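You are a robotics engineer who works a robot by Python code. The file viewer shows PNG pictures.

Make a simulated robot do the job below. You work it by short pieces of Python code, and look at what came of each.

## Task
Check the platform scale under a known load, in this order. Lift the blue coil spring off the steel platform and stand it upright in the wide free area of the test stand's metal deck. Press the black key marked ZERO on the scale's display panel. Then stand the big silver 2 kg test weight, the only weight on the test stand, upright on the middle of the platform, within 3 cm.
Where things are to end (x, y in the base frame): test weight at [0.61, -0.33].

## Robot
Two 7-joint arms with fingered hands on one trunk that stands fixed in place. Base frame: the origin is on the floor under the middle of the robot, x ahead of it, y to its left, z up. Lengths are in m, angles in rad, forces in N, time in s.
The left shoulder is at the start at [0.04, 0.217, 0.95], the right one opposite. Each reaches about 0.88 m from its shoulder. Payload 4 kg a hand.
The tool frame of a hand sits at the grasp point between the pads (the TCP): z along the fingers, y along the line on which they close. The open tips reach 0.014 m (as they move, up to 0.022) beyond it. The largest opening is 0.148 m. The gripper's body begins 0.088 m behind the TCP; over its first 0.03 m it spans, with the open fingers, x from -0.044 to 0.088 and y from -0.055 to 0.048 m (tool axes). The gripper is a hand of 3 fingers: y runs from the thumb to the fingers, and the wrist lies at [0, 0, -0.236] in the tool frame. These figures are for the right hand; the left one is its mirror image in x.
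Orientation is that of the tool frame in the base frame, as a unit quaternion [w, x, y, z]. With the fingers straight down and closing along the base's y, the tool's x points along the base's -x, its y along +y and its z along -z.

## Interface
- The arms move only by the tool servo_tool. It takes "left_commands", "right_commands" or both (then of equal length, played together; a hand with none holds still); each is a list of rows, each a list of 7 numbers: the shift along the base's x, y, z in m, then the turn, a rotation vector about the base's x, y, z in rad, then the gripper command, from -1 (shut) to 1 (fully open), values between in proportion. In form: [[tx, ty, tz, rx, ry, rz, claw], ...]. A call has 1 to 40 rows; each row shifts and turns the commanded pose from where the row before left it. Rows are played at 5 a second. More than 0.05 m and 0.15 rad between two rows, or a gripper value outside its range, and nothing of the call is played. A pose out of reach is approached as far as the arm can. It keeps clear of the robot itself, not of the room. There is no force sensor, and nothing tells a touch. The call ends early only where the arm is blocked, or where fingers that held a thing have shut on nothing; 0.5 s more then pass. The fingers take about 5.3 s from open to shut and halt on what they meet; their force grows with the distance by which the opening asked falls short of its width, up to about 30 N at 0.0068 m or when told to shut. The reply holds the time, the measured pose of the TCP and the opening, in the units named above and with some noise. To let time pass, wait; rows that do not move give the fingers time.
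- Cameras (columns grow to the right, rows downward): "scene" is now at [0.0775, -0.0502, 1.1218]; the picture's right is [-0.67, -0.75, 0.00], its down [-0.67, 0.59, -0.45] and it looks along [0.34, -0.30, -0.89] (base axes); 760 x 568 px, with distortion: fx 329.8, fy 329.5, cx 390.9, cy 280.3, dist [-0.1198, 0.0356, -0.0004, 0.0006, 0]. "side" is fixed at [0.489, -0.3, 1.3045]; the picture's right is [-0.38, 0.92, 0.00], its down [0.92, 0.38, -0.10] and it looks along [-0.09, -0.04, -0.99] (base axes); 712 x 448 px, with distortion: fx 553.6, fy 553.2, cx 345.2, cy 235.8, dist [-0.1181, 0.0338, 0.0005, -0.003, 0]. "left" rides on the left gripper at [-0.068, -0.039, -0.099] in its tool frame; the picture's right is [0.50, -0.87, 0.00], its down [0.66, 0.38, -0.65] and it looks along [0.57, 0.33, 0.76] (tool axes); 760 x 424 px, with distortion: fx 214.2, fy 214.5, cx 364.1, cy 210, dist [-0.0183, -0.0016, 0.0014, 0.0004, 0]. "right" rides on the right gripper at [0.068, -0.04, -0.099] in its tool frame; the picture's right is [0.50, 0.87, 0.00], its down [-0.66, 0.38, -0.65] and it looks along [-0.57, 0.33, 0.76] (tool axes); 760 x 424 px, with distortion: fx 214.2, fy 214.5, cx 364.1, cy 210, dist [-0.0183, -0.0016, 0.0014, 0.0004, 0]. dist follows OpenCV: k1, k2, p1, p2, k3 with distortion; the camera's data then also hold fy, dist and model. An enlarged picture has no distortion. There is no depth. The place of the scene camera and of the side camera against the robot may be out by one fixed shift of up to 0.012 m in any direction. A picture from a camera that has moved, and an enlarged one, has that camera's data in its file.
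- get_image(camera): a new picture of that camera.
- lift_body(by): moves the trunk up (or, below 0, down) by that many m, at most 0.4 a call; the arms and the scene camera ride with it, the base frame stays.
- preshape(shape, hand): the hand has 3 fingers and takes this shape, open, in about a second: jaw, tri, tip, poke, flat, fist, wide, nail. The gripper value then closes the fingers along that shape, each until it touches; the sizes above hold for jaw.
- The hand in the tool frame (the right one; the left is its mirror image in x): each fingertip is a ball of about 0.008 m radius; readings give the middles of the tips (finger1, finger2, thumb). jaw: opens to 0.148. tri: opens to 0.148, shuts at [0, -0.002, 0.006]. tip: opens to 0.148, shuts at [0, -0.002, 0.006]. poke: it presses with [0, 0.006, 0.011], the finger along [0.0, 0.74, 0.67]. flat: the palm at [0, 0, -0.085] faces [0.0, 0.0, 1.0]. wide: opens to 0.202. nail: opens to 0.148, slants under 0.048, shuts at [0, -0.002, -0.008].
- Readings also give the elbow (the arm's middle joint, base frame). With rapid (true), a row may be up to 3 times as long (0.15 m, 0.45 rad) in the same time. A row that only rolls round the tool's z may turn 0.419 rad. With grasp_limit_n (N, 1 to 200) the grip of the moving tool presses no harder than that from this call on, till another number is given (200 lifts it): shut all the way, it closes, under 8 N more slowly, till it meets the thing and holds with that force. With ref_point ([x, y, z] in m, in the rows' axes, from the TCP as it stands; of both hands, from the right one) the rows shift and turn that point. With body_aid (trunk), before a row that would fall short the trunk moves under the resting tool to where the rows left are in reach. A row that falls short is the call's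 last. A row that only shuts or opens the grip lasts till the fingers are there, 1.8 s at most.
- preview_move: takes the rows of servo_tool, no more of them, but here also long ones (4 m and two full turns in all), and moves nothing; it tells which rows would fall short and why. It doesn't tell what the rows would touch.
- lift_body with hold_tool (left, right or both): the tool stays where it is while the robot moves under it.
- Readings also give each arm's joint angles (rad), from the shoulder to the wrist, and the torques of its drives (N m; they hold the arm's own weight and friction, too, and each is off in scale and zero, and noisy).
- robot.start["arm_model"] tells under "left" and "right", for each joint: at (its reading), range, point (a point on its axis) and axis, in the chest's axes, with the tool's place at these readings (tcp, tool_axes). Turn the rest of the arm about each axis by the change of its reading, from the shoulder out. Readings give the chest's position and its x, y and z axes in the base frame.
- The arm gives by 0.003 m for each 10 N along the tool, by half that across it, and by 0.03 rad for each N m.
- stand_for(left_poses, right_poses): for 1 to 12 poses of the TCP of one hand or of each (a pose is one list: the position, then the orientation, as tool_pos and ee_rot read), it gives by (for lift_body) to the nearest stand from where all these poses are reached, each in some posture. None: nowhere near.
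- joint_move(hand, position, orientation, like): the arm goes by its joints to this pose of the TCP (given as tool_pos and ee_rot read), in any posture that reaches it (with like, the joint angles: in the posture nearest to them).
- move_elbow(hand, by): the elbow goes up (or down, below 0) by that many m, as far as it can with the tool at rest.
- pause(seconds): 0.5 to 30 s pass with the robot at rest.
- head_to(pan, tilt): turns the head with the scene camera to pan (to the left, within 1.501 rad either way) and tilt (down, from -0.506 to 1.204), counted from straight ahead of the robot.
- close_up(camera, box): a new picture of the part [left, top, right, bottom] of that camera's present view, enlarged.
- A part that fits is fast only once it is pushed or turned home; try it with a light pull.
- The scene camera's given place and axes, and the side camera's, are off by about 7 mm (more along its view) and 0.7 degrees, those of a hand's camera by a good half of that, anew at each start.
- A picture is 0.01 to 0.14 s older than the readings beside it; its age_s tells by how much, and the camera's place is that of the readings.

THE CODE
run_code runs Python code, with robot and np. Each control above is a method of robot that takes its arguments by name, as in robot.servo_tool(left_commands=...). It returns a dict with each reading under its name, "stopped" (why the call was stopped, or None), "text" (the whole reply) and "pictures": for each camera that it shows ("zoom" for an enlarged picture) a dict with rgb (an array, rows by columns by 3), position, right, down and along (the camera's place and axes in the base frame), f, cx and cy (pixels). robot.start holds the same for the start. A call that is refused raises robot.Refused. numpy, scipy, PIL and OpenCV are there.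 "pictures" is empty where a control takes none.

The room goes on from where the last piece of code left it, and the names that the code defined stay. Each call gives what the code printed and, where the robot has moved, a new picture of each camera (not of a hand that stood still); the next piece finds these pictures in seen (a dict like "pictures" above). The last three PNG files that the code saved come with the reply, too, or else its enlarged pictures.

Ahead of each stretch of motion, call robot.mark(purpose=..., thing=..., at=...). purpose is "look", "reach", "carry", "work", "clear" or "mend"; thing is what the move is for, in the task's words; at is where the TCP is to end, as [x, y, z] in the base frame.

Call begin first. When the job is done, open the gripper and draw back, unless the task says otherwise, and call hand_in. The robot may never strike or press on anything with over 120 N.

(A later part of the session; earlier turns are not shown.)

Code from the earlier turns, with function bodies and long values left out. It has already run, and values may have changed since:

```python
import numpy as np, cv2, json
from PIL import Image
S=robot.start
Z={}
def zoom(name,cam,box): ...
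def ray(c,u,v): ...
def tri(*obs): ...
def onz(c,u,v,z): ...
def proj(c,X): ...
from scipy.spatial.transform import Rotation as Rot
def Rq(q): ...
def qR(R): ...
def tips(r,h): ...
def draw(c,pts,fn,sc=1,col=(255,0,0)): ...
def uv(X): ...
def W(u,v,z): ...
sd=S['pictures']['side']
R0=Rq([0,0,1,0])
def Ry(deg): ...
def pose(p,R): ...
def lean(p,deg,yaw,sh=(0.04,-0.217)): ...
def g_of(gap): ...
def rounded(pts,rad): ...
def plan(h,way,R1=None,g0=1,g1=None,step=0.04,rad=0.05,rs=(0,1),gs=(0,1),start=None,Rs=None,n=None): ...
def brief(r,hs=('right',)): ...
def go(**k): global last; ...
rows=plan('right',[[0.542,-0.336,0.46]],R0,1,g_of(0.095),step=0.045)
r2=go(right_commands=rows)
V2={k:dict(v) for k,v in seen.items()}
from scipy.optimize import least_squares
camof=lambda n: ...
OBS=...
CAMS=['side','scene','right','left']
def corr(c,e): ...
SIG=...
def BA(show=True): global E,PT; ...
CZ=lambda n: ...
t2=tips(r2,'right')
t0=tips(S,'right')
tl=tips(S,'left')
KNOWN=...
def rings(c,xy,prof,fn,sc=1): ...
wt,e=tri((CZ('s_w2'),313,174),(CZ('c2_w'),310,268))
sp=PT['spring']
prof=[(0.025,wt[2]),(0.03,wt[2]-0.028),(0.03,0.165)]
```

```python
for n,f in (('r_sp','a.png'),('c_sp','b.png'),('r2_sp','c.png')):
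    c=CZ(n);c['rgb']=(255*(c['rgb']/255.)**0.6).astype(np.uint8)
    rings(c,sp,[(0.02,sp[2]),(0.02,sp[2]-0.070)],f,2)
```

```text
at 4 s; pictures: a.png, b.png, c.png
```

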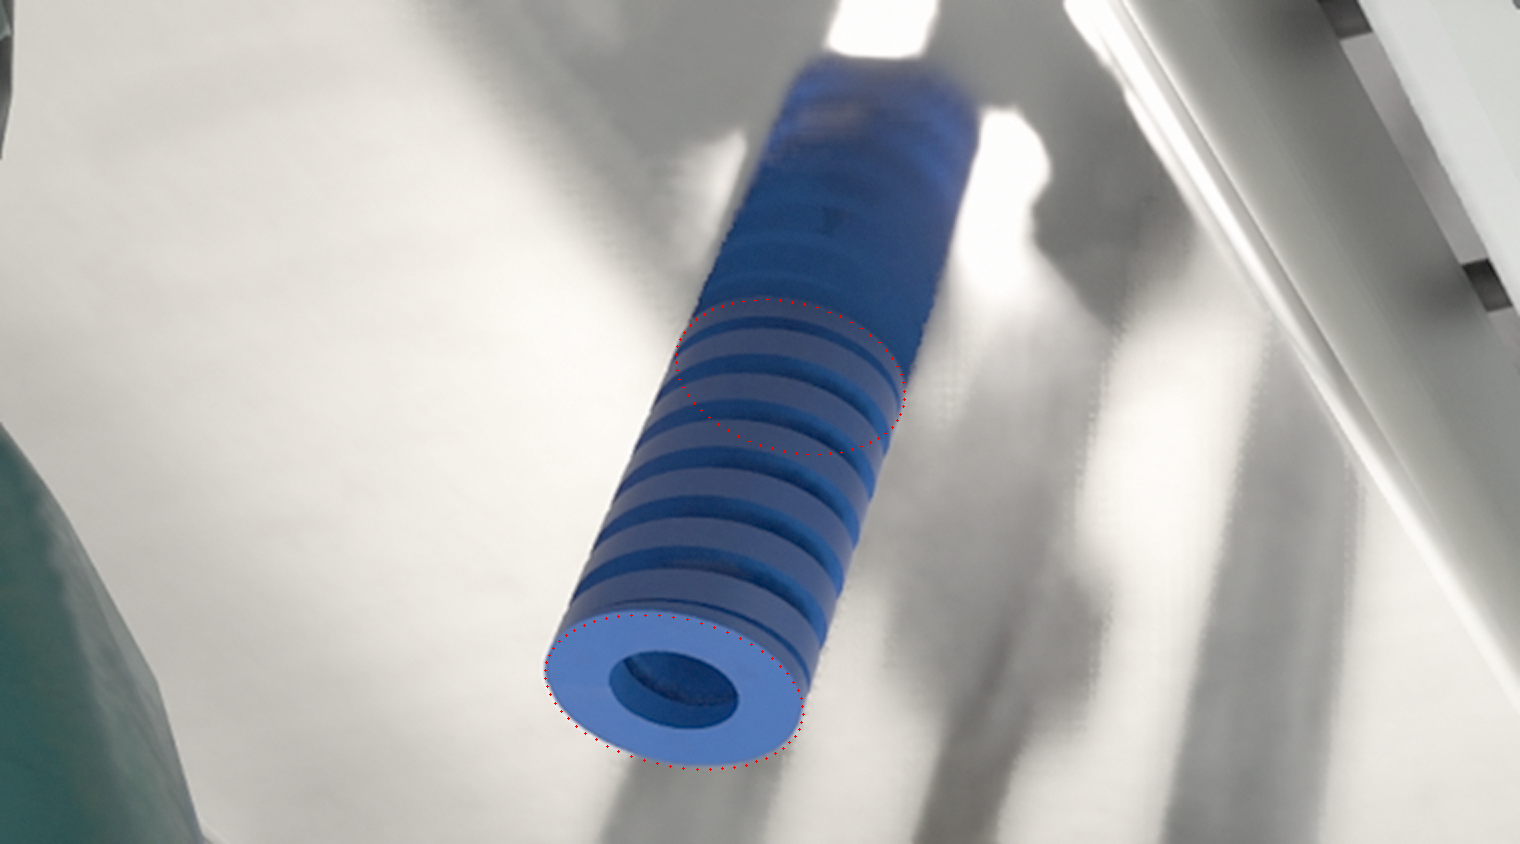

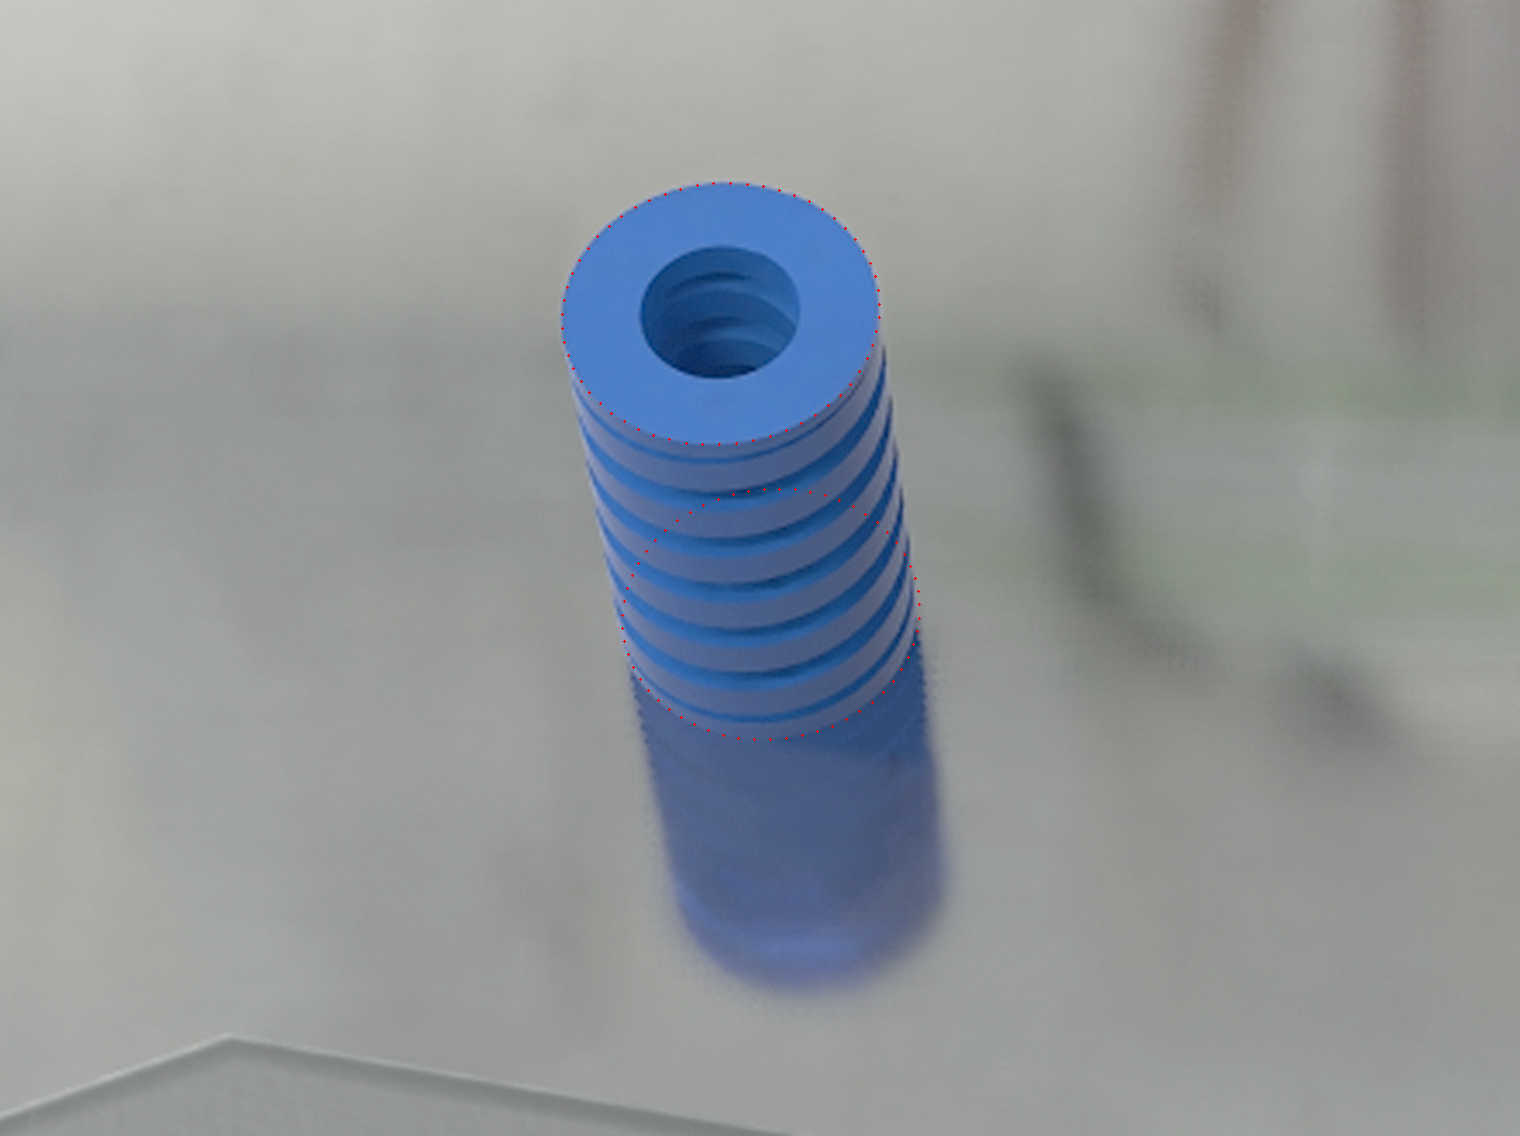

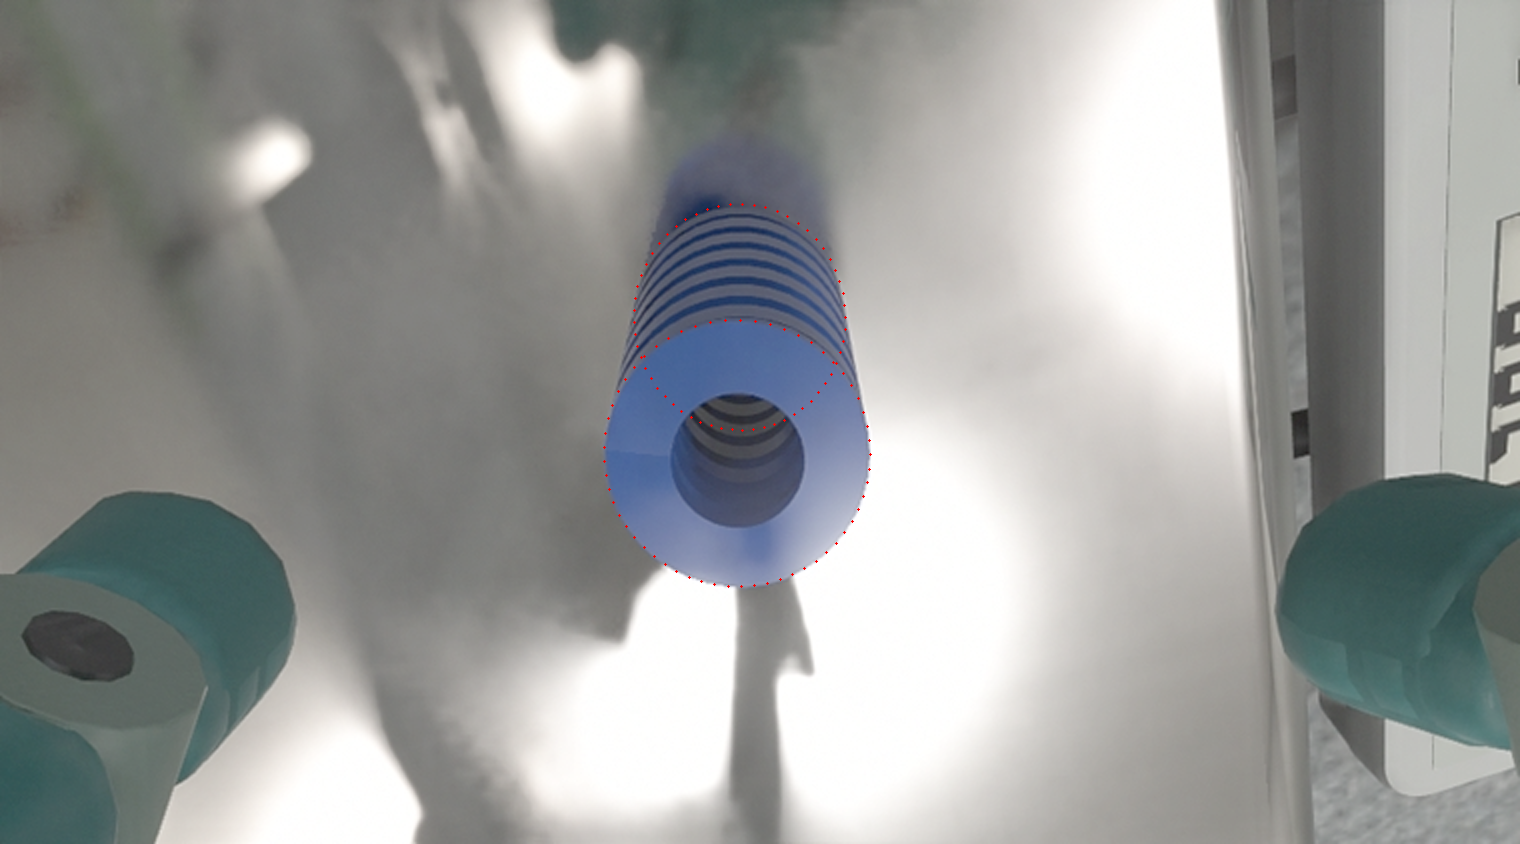

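```python
ZP=0.2815;ZD=0.165
gp=[0.5442,-0.3395,0.337]
robot.mark(purpose='reach',thing='blue coil spring',at=gp)
last=robot.lift_body(by=-0.057,hold_tool='left');brief(last,('left','right'));print(last['trunk travel left (down, up)'])
rows=plan('right',[gp],R0,g_of(0.095),g_of(0.07),step=0.02)
print(len(rows),robot.preview_move(right_commands=rows)['text'])
zoom('r3_sp','right',[300,80,430,210]);rings(CZ('r3_sp'),sp,[(0.02,sp[2]),(0.02,sp[2]-0.070)],'a.png')
```

```text
t 5.5 stopped None chest [0.0046, -0.002, 0.8312]
left_tool_pos: [0.3076, -0.0495, 0.4473]
left_ee_rot: [0.0, -0.001, 1.0, 0.001]
left_finger_gap: 0.1478
left_shape: jaw
left_fingertips: [[-0.0715, 0.0405, 0.0066], [0.0701, 0.0411, 0.0055], [0.0002, -0.0828, 0.0058]]
left_joint angles: [1.468, 0.016, -1.981, 2.005, -2.281, 1.484, 0.058]
left_joint torques: [15.06, -0.02, 6.36, 1.51, 0.06, 0.14, -0.2]
left_elbow: [0.4005, 0.1945, 0.7801]
right_tool_pos: [0.5436, -0.3341, 0.4046]
right_ee_rot: [0.0, -0.001, 1.0, 0.0]
right_finger_gap: 0.0951
right_shape: jaw
right_fingertips: [[0.0477, 0.0282, 0.006], [-0.0481, 0.0269, 0.006], [-0.0002, -0.057, 0.0057]]
right_joint angles: [0.874, 0.693, -0.916, 1.326, 1.655, -1.932, -0.492]
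right_joint torques: [12.59, 5.87, 7.29, 3.93, -0.01, 0.08, -0.08]
right_elbow: [0.2773, -0.4316, 0.6553]
[-0.001, 0.505]
5 every row is in reach
right fingertips at the last pose, as now bent (base frame): [[0.495, -0.312, 0.332], [0.591, -0.313, 0.333], [0.543, -0.396, 0.333]]
r3_sp {'position': array([ 0.4726, -0.3747,  0.504 ]), 'right': array([-0.5009,  0.8655, -0.001 ]), 'down': array([0.6547, 0.3797, 0.6536]), 'along': array([ 0.566 ,  0.3266, -0.7568]), 'f': 687.3, 'cx': 377.3, 'cy': 421.4, 'age_s': 0.014} (422, 760, 3)
at 5 s; pictures: scene, right, side, a.png
```

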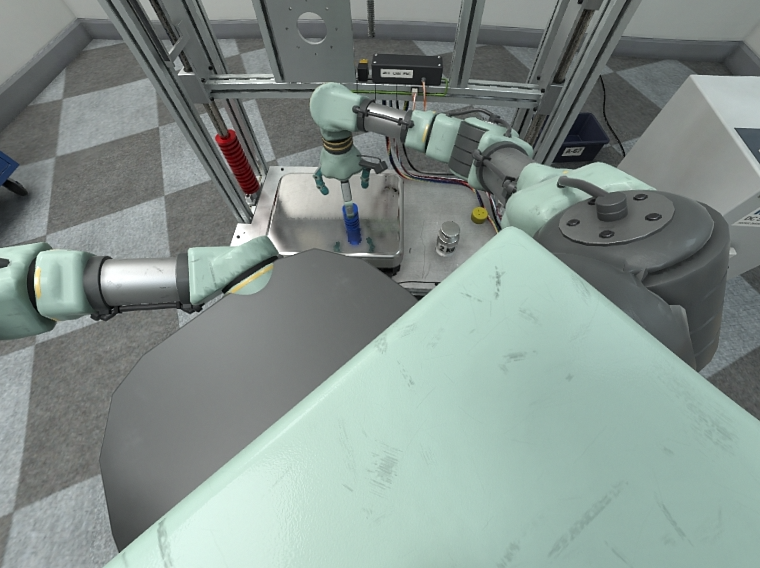

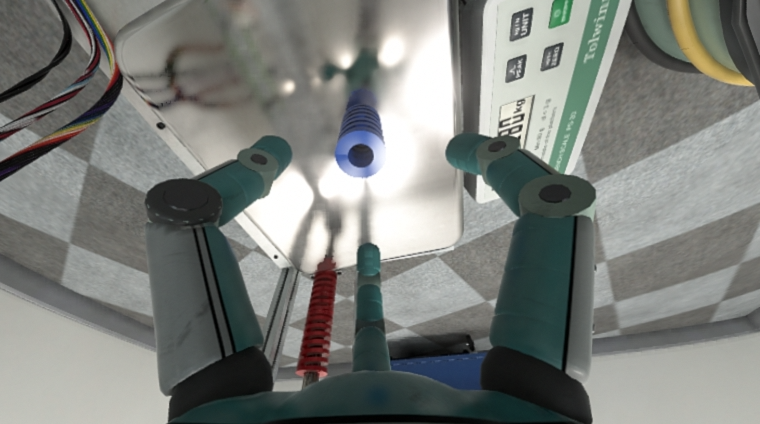

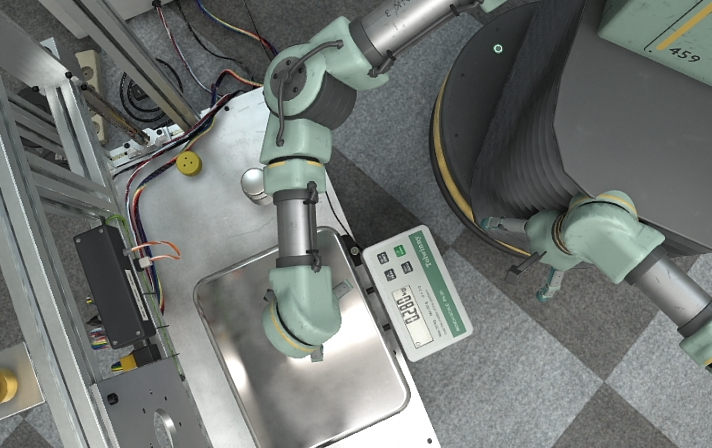

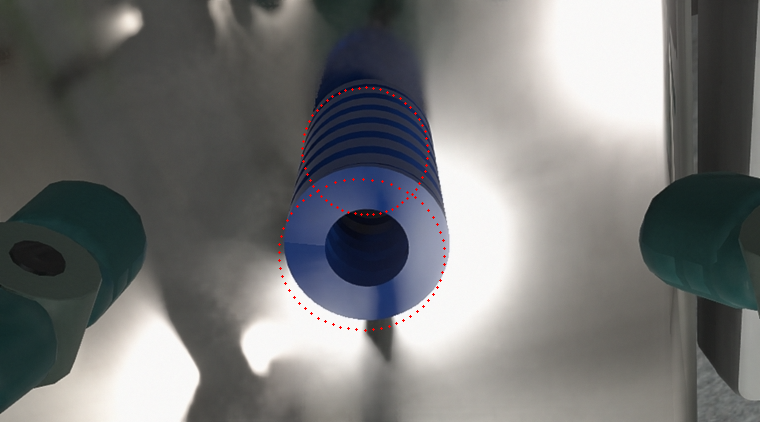

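```python
rows=plan('right',[gp],R0,g_of(0.095),g_of(0.068),step=0.018)+[[0,0,0,0,0,0,-1]]
r3=go(right_commands=rows,grasp_limit_n=15)
zoom('c3_hand','scene',[305,165,405,265]);zoom('r4_sp','right',[270,110,460,280])
```

```text
t 9.6 stopped None chest [0.0048, -0.002, 0.8313]
right_tool_pos: [0.5438, -0.34, 0.3375]
right_ee_rot: [0.0, -0.001, 1.0, 0.0]
right_finger_gap: 0.0332
right_shape: jaw
right_fingertips: [[0.0216, 0.0129, 0.006], [-0.0212, 0.0128, 0.0057], [-0.001, -0.0241, 0.0053]]
right_joint angles: [0.798, 0.62, -0.902, 1.147, 1.492, -1.744, -0.682]
right_joint torques: [14.05, 6.45, 6.94, 4.48, 0.0, -0.01, -0.04]
right_elbow: [0.2747, -0.4114, 0.6269]
right joints allow a turn about the tool's z of: [3.665, -2.269]
c3_hand {'position': array([ 0.0787, -0.0497,  1.0028]), 'right': array([-0.6651, -0.7468,  0.0018]), 'down': array([-0.6677,  0.5935, -0.4494]), 'along': array([ 0.3345, -0.3001, -0.8933]), 'f': 1825.6, 'cx': 583.7, 'cy': 653.2, 'age_s': 0.043} (568, 760, 3)
r4_sp {'position': array([ 0.4754, -0.3789,  0.4371]), 'right': array([-0.5022,  0.8648, -0.002 ]), 'down': array([0.6543, 0.3815, 0.653 ]), 'along': array([ 0.5654,  0.3266, -0.7574]), 'f': 527.4, 'cx': 377.7, 'cy': 248.6, 'age_s': 0.037} (422, 760, 3)
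at 10 s; pictures: scene, right, side, 096_zoom.png, 097_zoom.png
```

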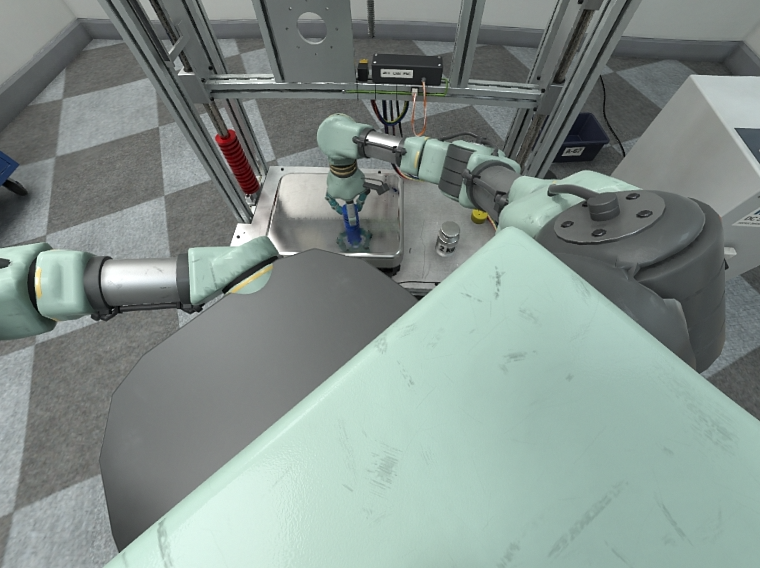

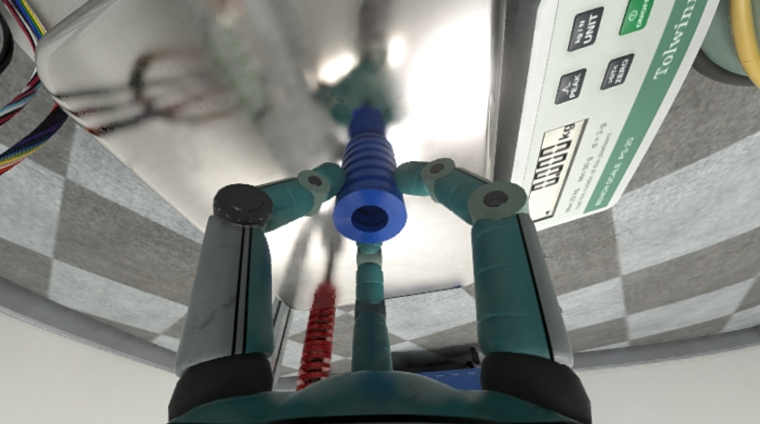

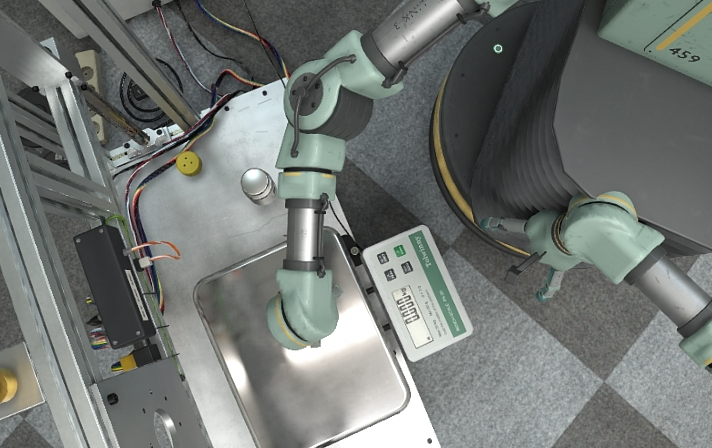

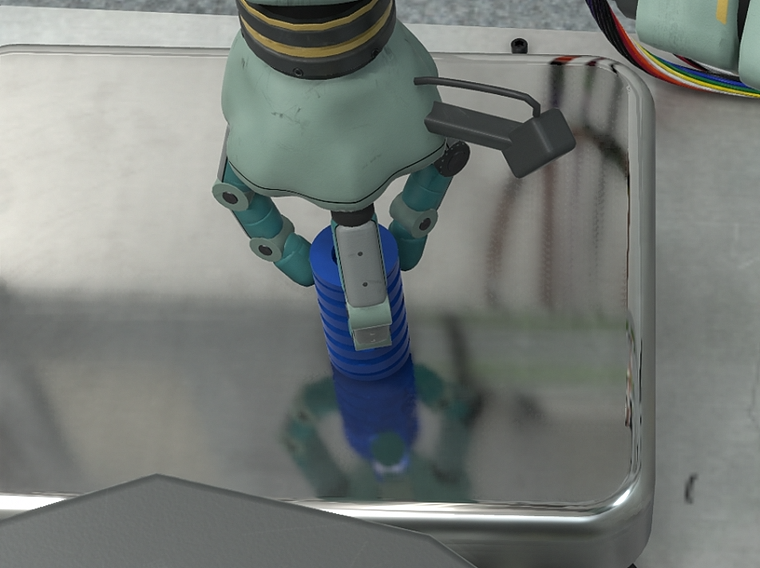

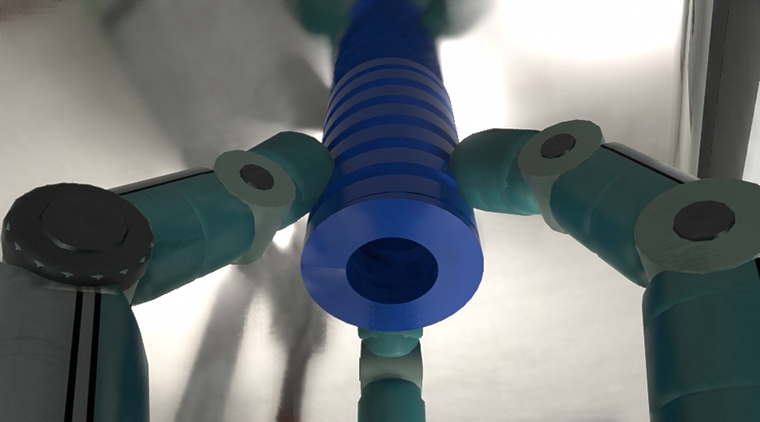

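```python
rings(CZ('r4_sp'),sp,[(0.02,sp[2]),(0.02,sp[2]-0.070)],'a.png');rings(CZ('c3_hand'),sp,[(0.02,sp[2]),(0.02,sp[2]-0.070)],'b.png')
put=W(-0.425,-0.05,0.337-(ZP-ZD));print(put,uv(wt),np.linalg.norm((put-wt)[:2]))
p0=np.array(last['right_tool_pos'])
rows=plan('right',[[p0[0],p0[1],0.375],[put[0],put[1],0.375],put+[0,0,0.02]],R0,-1,step=0.04,rad=0.06)
print(len(rows),robot.preview_move(right_commands=rows)['text'])
print('goal',robot.preview_move(right_commands=plan('right',[[0.61,-0.33,0.39],[0.61,-0.33,0.365]],R0,-1))['text'])
rings(corr(sd,E['side']),put,[(0.02,ZD),(0.06,ZD)],'c.png',2)
```

```text
[ 0.27988738 -0.60230619  0.2205    ] [-0.3227 -0.032   0.2637] 0.1039003114220545
17 every row is in reach
right fingertips at the last pose, as now bent (base frame): [[0.259, -0.589, 0.236], [0.302, -0.589, 0.236], [0.279, -0.626, 0.236]]
goal every row is in reach
right fingertips at the last pose, as now bent (base frame): [[0.589, -0.316, 0.361], [0.632, -0.317, 0.36], [0.609, -0.354, 0.36]]
at 10 s; pictures: scene, side, a.png, b.png, c.png
```

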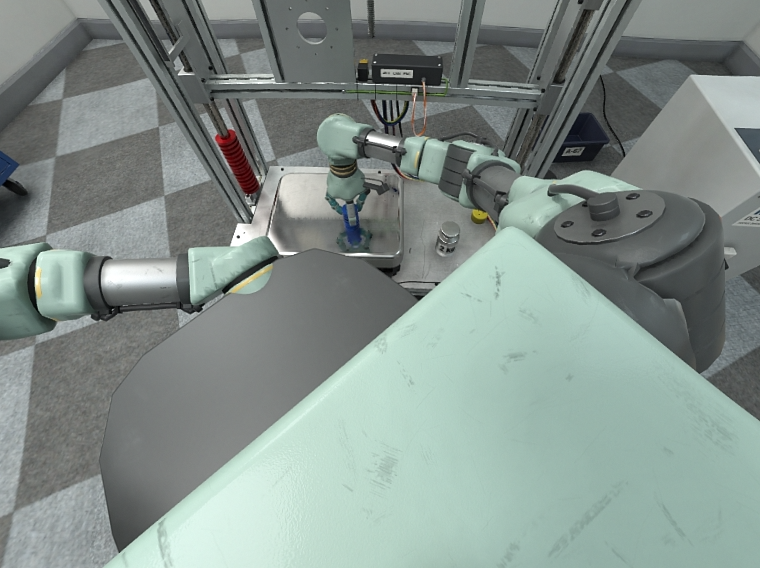

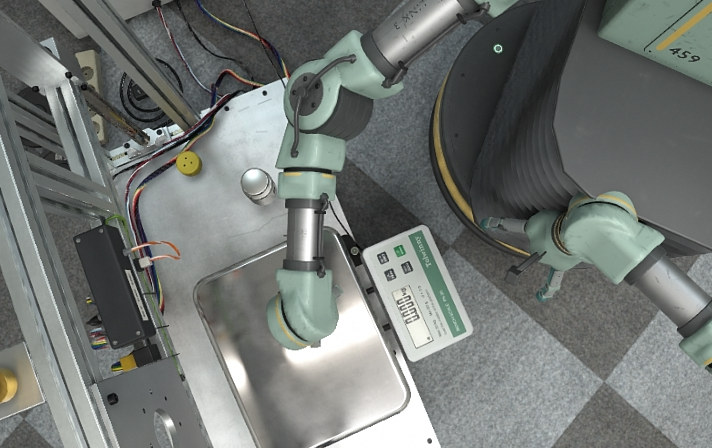

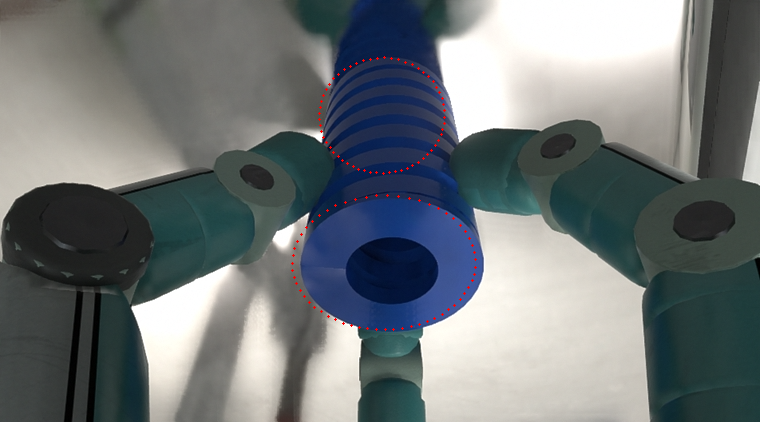

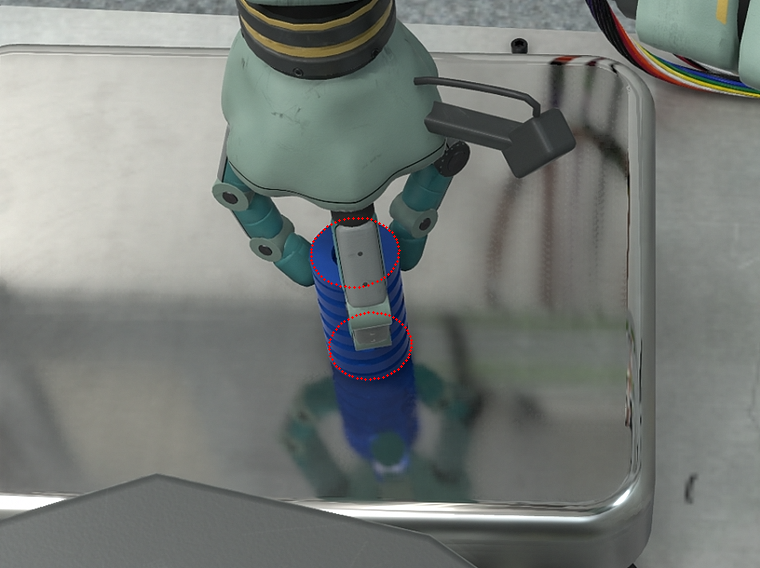

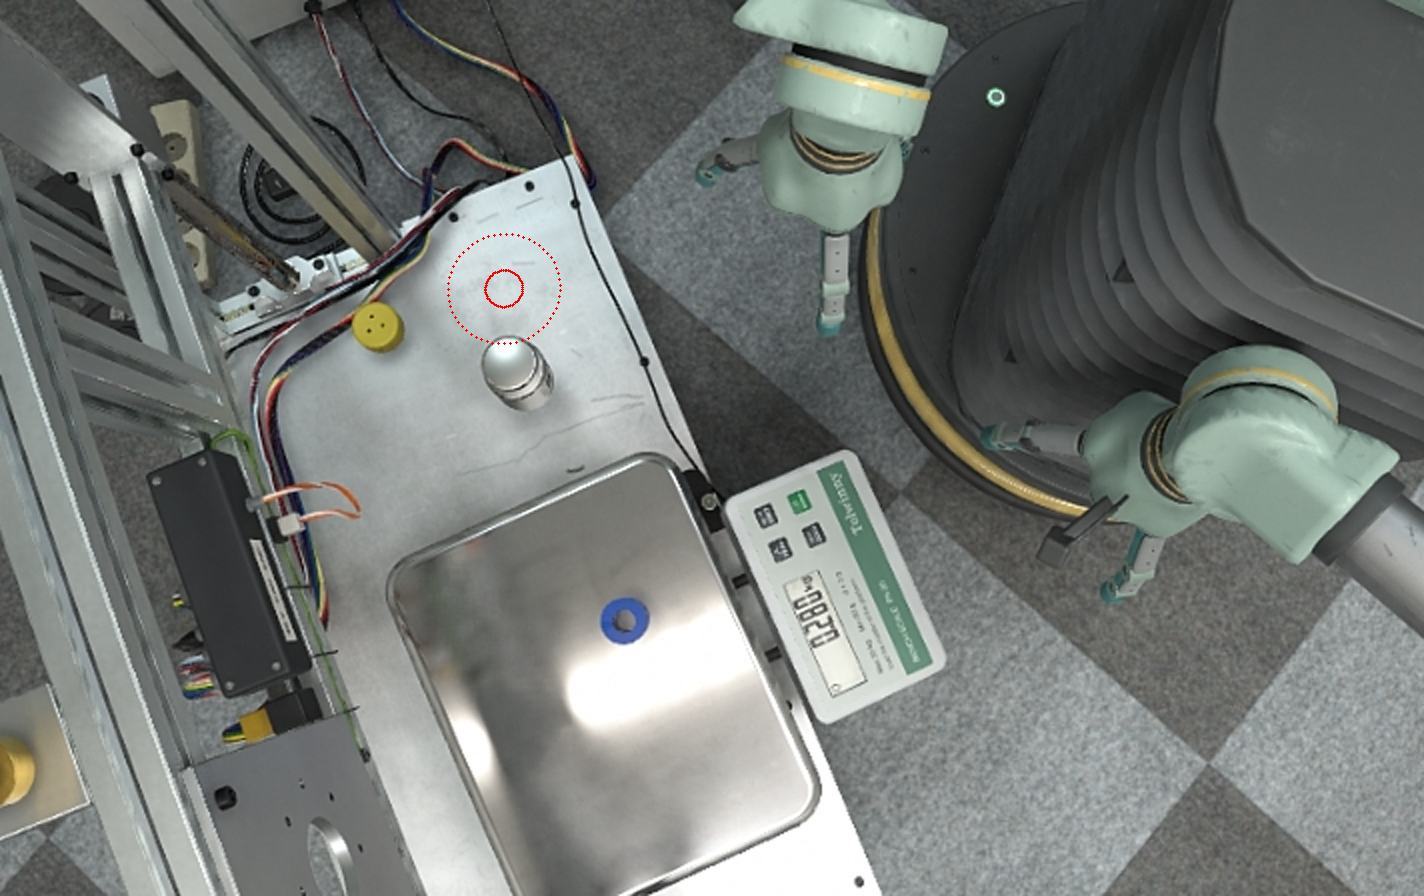

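```python
put=W(-0.425,-0.055,0.337-(ZP-ZD));RW=Ry(-40)
robot.mark(purpose='carry',thing='blue coil spring',at=[float(x) for x in put])
rows=plan('right',[[p0[0],p0[1],0.375],[put[0],put[1],0.375],put+[0,0,0.005]],RW,-1,step=0.04,rad=0.06,rs=(0.08,0.75))+[[0,0,-0.003,0,0,0,-1],[0,0,-0.002,0,0,0,-1]]
pv=robot.preview_move(right_commands=rows)['text'];print(pv)
if 'every row is in reach' in pv:
    r4=go(right_commands=rows)
    zoom('r5_sp','right',[270,110,460,280]);zoom('r5_w','right',[380,140,520,260]);zoom('s5','side',[170,70,330,220])
    rings(CZ('r5_sp'),put,[(0.02,ZD),(0.02,ZD+0.070)],'a.png');rings(CZ('r5_w'),wt,prof,'b.png');rings(CZ('s5'),put,[(0.02,ZD),(0.02,ZD+0.070)],'c.png')
```

```text
every row is in reach
right fingertips at the last pose, as now bent (base frame): [[0.268, -0.575, 0.217], [0.301, -0.603, 0.216], [0.261, -0.617, 0.216]]
t 14.2 stopped None chest [0.0039, -0.0031, 0.8308]
right_tool_pos: [0.2752, -0.599, 0.2233]
right_ee_rot: [-0.002, 0.344, 0.939, -0.003]
right_finger_gap: 0.0319
right_shape: jaw
right_fingertips: [[0.0216, 0.0129, 0.006], [-0.0212, 0.0128, 0.0057], [0.0001, -0.0235, 0.0059]]
right_joint angles: [0.141, 1.119, -0.819, 1.108, 1.618, -0.948, -0.771]
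right_joint torques: [4.92, 15.98, 5.79, -0.1, 0.07, -0.05, -0.12]
right_elbow: [0.0846, -0.538, 0.6577]
right joints allow a turn about the tool's z of: [3.665, -2.094]
r5_sp {'position': array([ 0.1988, -0.5838,  0.322 ]), 'right': array([ 0.1773,  0.9841, -0.0043]), 'down': array([ 0.7492, -0.1322,  0.649 ]), 'along': array([ 0.6382, -0.1182, -0.7607]), 'f': 527.4, 'cx': 377.7, 'cy': 248.6, 'age_s': 0.031} (422, 760, 3)
r5_w {'position': array([ 0.1988, -0.5838,  0.322 ]), 'right': array([ 0.1773,  0.9841, -0.0043]), 'down': array([ 0.7492, -0.1322,  0.649 ]), 'along': array([ 0.6382, -0.1182, -0.7607]), 'f': 744.0, 'cx': 78.1, 'cy': 246.7, 'age_s': 0.031} (422, 760, 3)
s5 {'position': array([ 0.489 , -0.3   ,  1.3045]), 'right': array([-0.3817,  0.9243,  0.    ]), 'down': array([ 0.9197,  0.3798, -0.0998]), 'along': array([-0.0922, -0.0381, -0.995 ]), 'f': 1617.9, 'cx': 638.9, 'cy': 495.1, 'age_s': 0.044} (449, 712, 3)
at 14 s; pictures: scene, right, side, a.png, b.png, c.png
```

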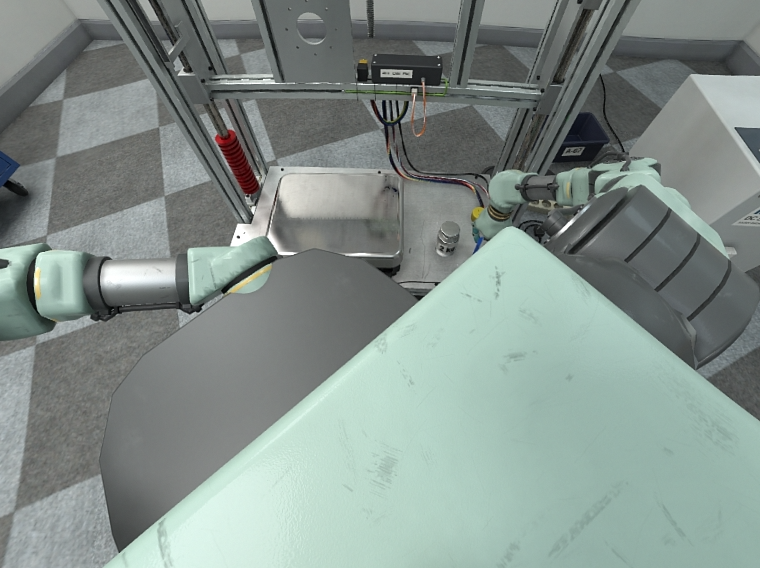

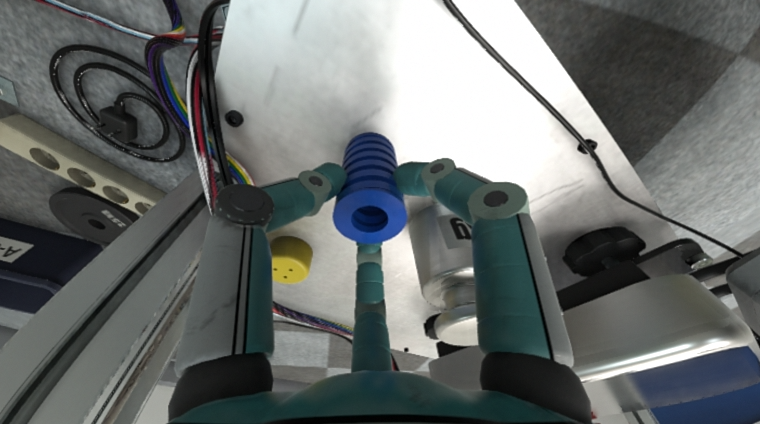

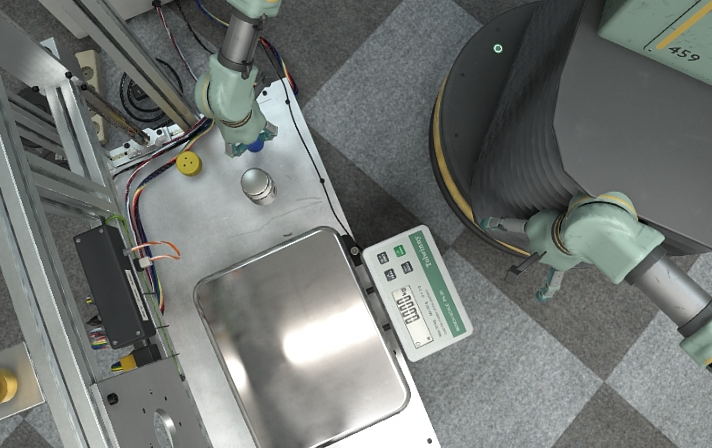

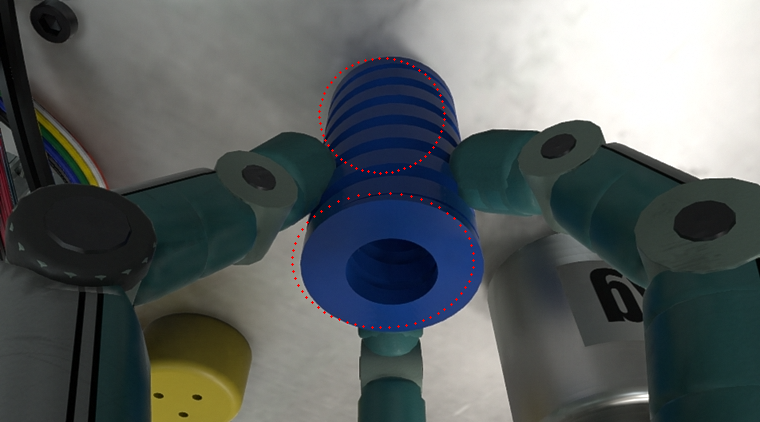

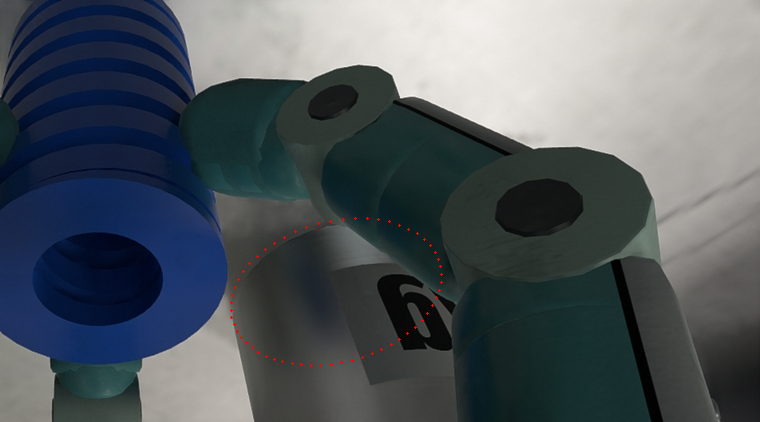

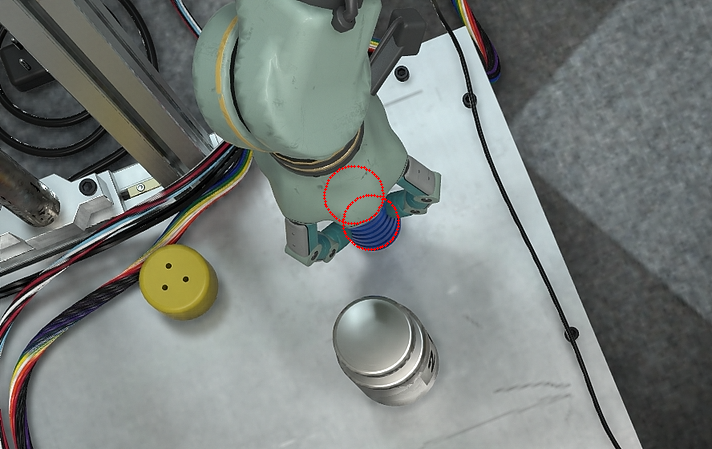

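```python
Z['r5']=dict(seen['right'])
zoom('r5_n','right',[405,250,495,355]);zoom('r5_clip','right',[555,120,620,175]);zoom('r5_y','right',[255,225,330,295])
c=CZ('r5_n')
rings(c,wt,[(0.025,0.2645),(0.027,0.257),(0.018,0.247),(0.03,0.236)],'a.png',2)
Image.fromarray(Z['r5_clip']['rgb']).save('b.png');Image.fromarray(Z['r5_y']['rgb']).save('c.png')
```

```text
r5_n {'position': array([ 0.1988, -0.5838,  0.322 ]), 'right': array([ 0.1773,  0.9841, -0.0043]), 'down': array([ 0.7492, -0.1322,  0.649 ]), 'along': array([ 0.6382, -0.1182, -0.7607]), 'f': 846.5, 'cx': 36.7, 'cy': -157.9, 'age_s': 0.031} (422, 760, 3)
r5_clip {'position': array([ 0.1988, -0.5838,  0.322 ]), 'right': array([ 0.1773,  0.9841, -0.0043]), 'down': array([ 0.7492, -0.1322,  0.649 ]), 'along': array([ 0.6382, -0.1182, -0.7607]), 'f': 1556.3, 'cx': -1289.5, 'cy': 681.6, 'age_s': 0.031} (422, 760, 3)
r5_y {'position': array([ 0.1988, -0.5838,  0.322 ]), 'right': array([ 0.1773,  0.9841, -0.0043]), 'down': array([ 0.7492, -0.1322,  0.649 ]), 'along': array([ 0.6382, -0.1182, -0.7607]), 'f': 1284.0, 'cx': 811.6, 'cy': -90.2, 'age_s': 0.031} (422, 760, 3)
at 14 s; pictures: a.png, b.png, c.png
```

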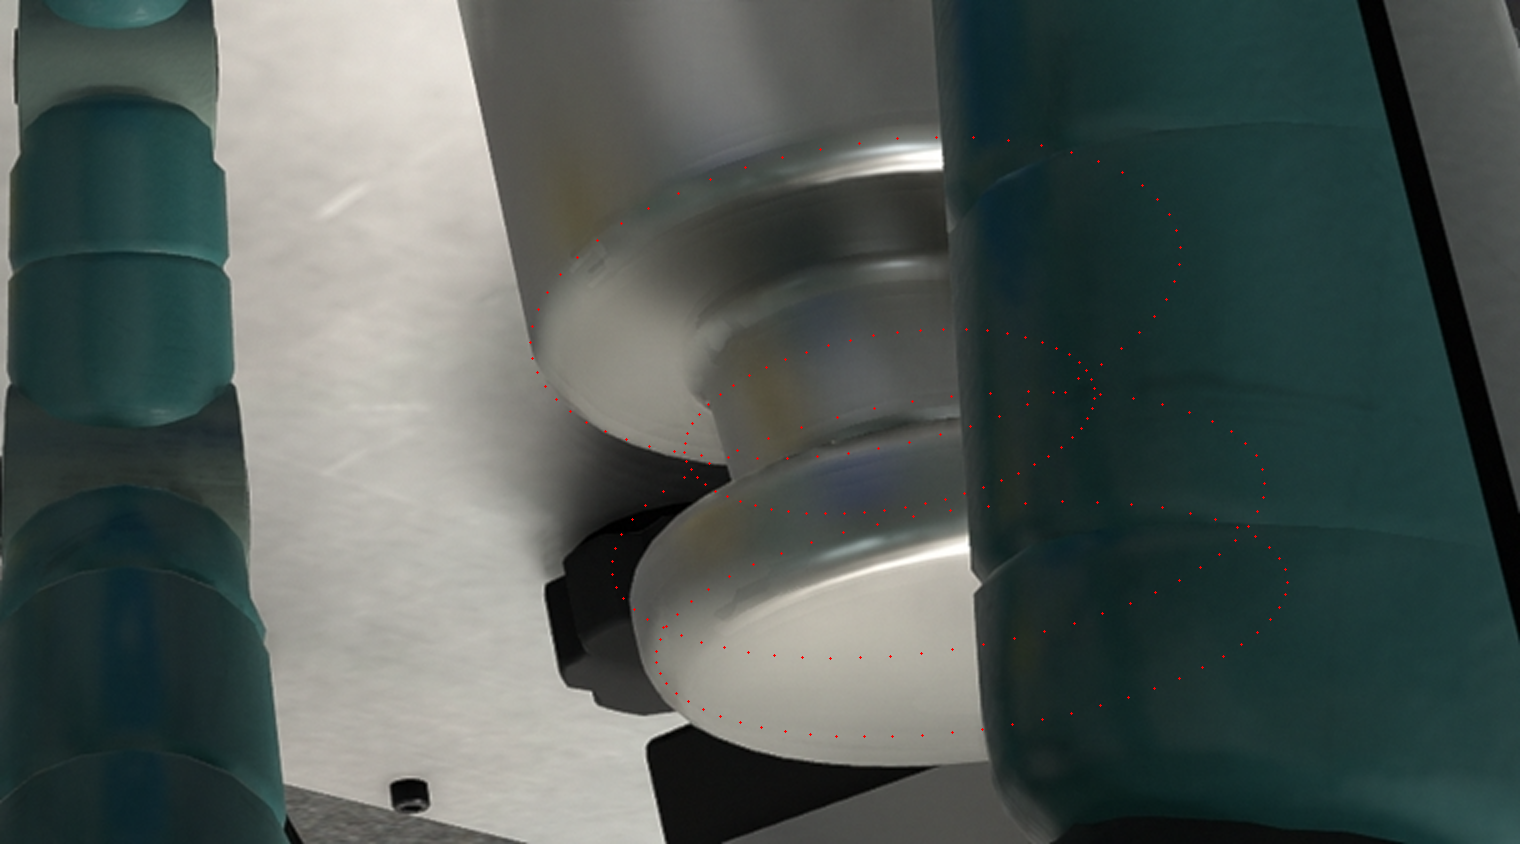

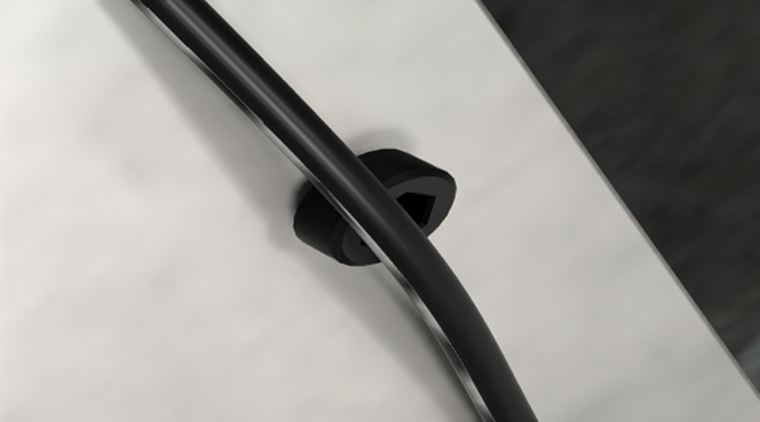

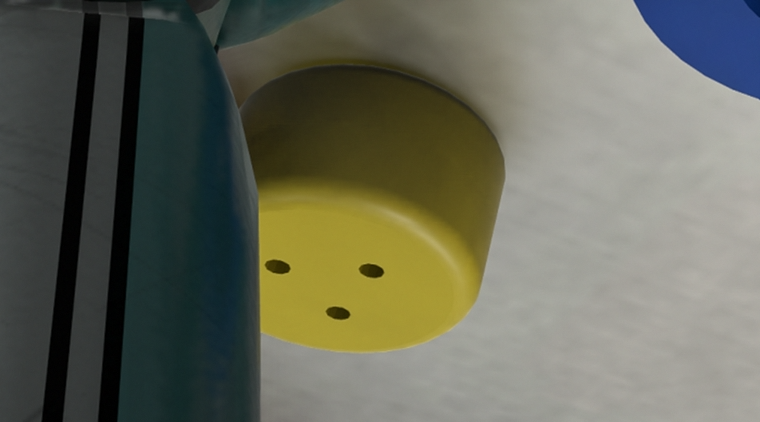

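```python
OBS['y1'].append(('r5_y',277.5,266.5));OBS['y2'].append(('r5_y',371.5,270.5));OBS['y3'].append(('r5_y',338,313))
p0=np.array(last['right_tool_pos']);hov=[float(wt[0]),float(wt[1]),0.315]
robot.mark(purpose='clear',thing='blue coil spring',at=hov)
gO=g_of(0.066)
rows=[[0,0,0,0,0,0,gO]]+plan('right',[[p0[0],p0[1],0.315],hov],RW,gO,g_of(0.085),step=0.03,rad=0.04,gs=(0.4,1))
r5=go(right_commands=rows)
zoom('r6_w','right',[280,0,450,220]);zoom('s6','side',[170,70,330,220]);zoom('c6','scene',[400,160,520,280])
prof=[(0.025,0.266),(0.027,0.261),(0.03,0.236),(0.03,ZD)]
rings(CZ('r6_w'),wt,prof,'a.png',2);rings(CZ('s6'),put,[(0.02,ZD),(0.02,ZD+0.070)],'b.png');rings(CZ('c6'),put,[(0.02,ZD),(0.02,ZD+0.070)],'c.png')
```

```text
t 17.8 stopped None chest [0.004, -0.0029, 0.8308]
right_tool_pos: [0.3637, -0.5394, 0.313]
right_ee_rot: [-0.001, 0.343, 0.939, 0.001]
right_finger_gap: 0.0845
right_shape: jaw
right_fingertips: [[0.0429, 0.0251, 0.0056], [-0.0434, 0.0246, 0.0061], [0.0005, -0.0497, 0.0064]]
right_joint angles: [0.358, 1.168, -0.815, 1.396, 1.599, -1.304, -0.368]
right_joint torques: [6.45, 13.76, 6.5, 1.59, -0.01, -0.03, 0.03]
right_elbow: [0.1144, -0.5459, 0.6865]
right joints allow a turn about the tool's z of: [3.316, -2.618]
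r6_w {'position': array([ 0.2865, -0.527 ,  0.4128]), 'right': array([0.1776, 0.9841, 0.0015]), 'down': array([ 0.7449, -0.1353,  0.6533]), 'along': array([ 0.6432, -0.1149, -0.7571]), 'f': 399.8, 'cx': 378.4, 'cy': 402.7, 'age_s': 0.03} (422, 760, 3)
s6 {'position': array([ 0.489 , -0.3   ,  1.3045]), 'right': array([-0.3817,  0.9243,  0.    ]), 'down': array([ 0.9197,  0.3798, -0.0998]), 'along': array([-0.0922, -0.0381, -0.995 ]), 'f': 1617.9, 'cx': 638.9, 'cy': 495.1, 'age_s': 0.043} (449, 712, 3)
c6 {'position': array([ 0.0775, -0.0504,  1.0029]), 'right': array([-6.651e-01, -7.467e-01,  6.000e-04]), 'down': array([-0.6671,  0.5939, -0.4498]), 'along': array([ 0.3355, -0.2996, -0.8931]), 'f': 1509.4, 'cx': 53.9, 'cy': 569.6, 'age_s': 0.036} (568, 760, 3)
at 18 s; pictures: scene, right, side, a.png, b.png, c.png
```

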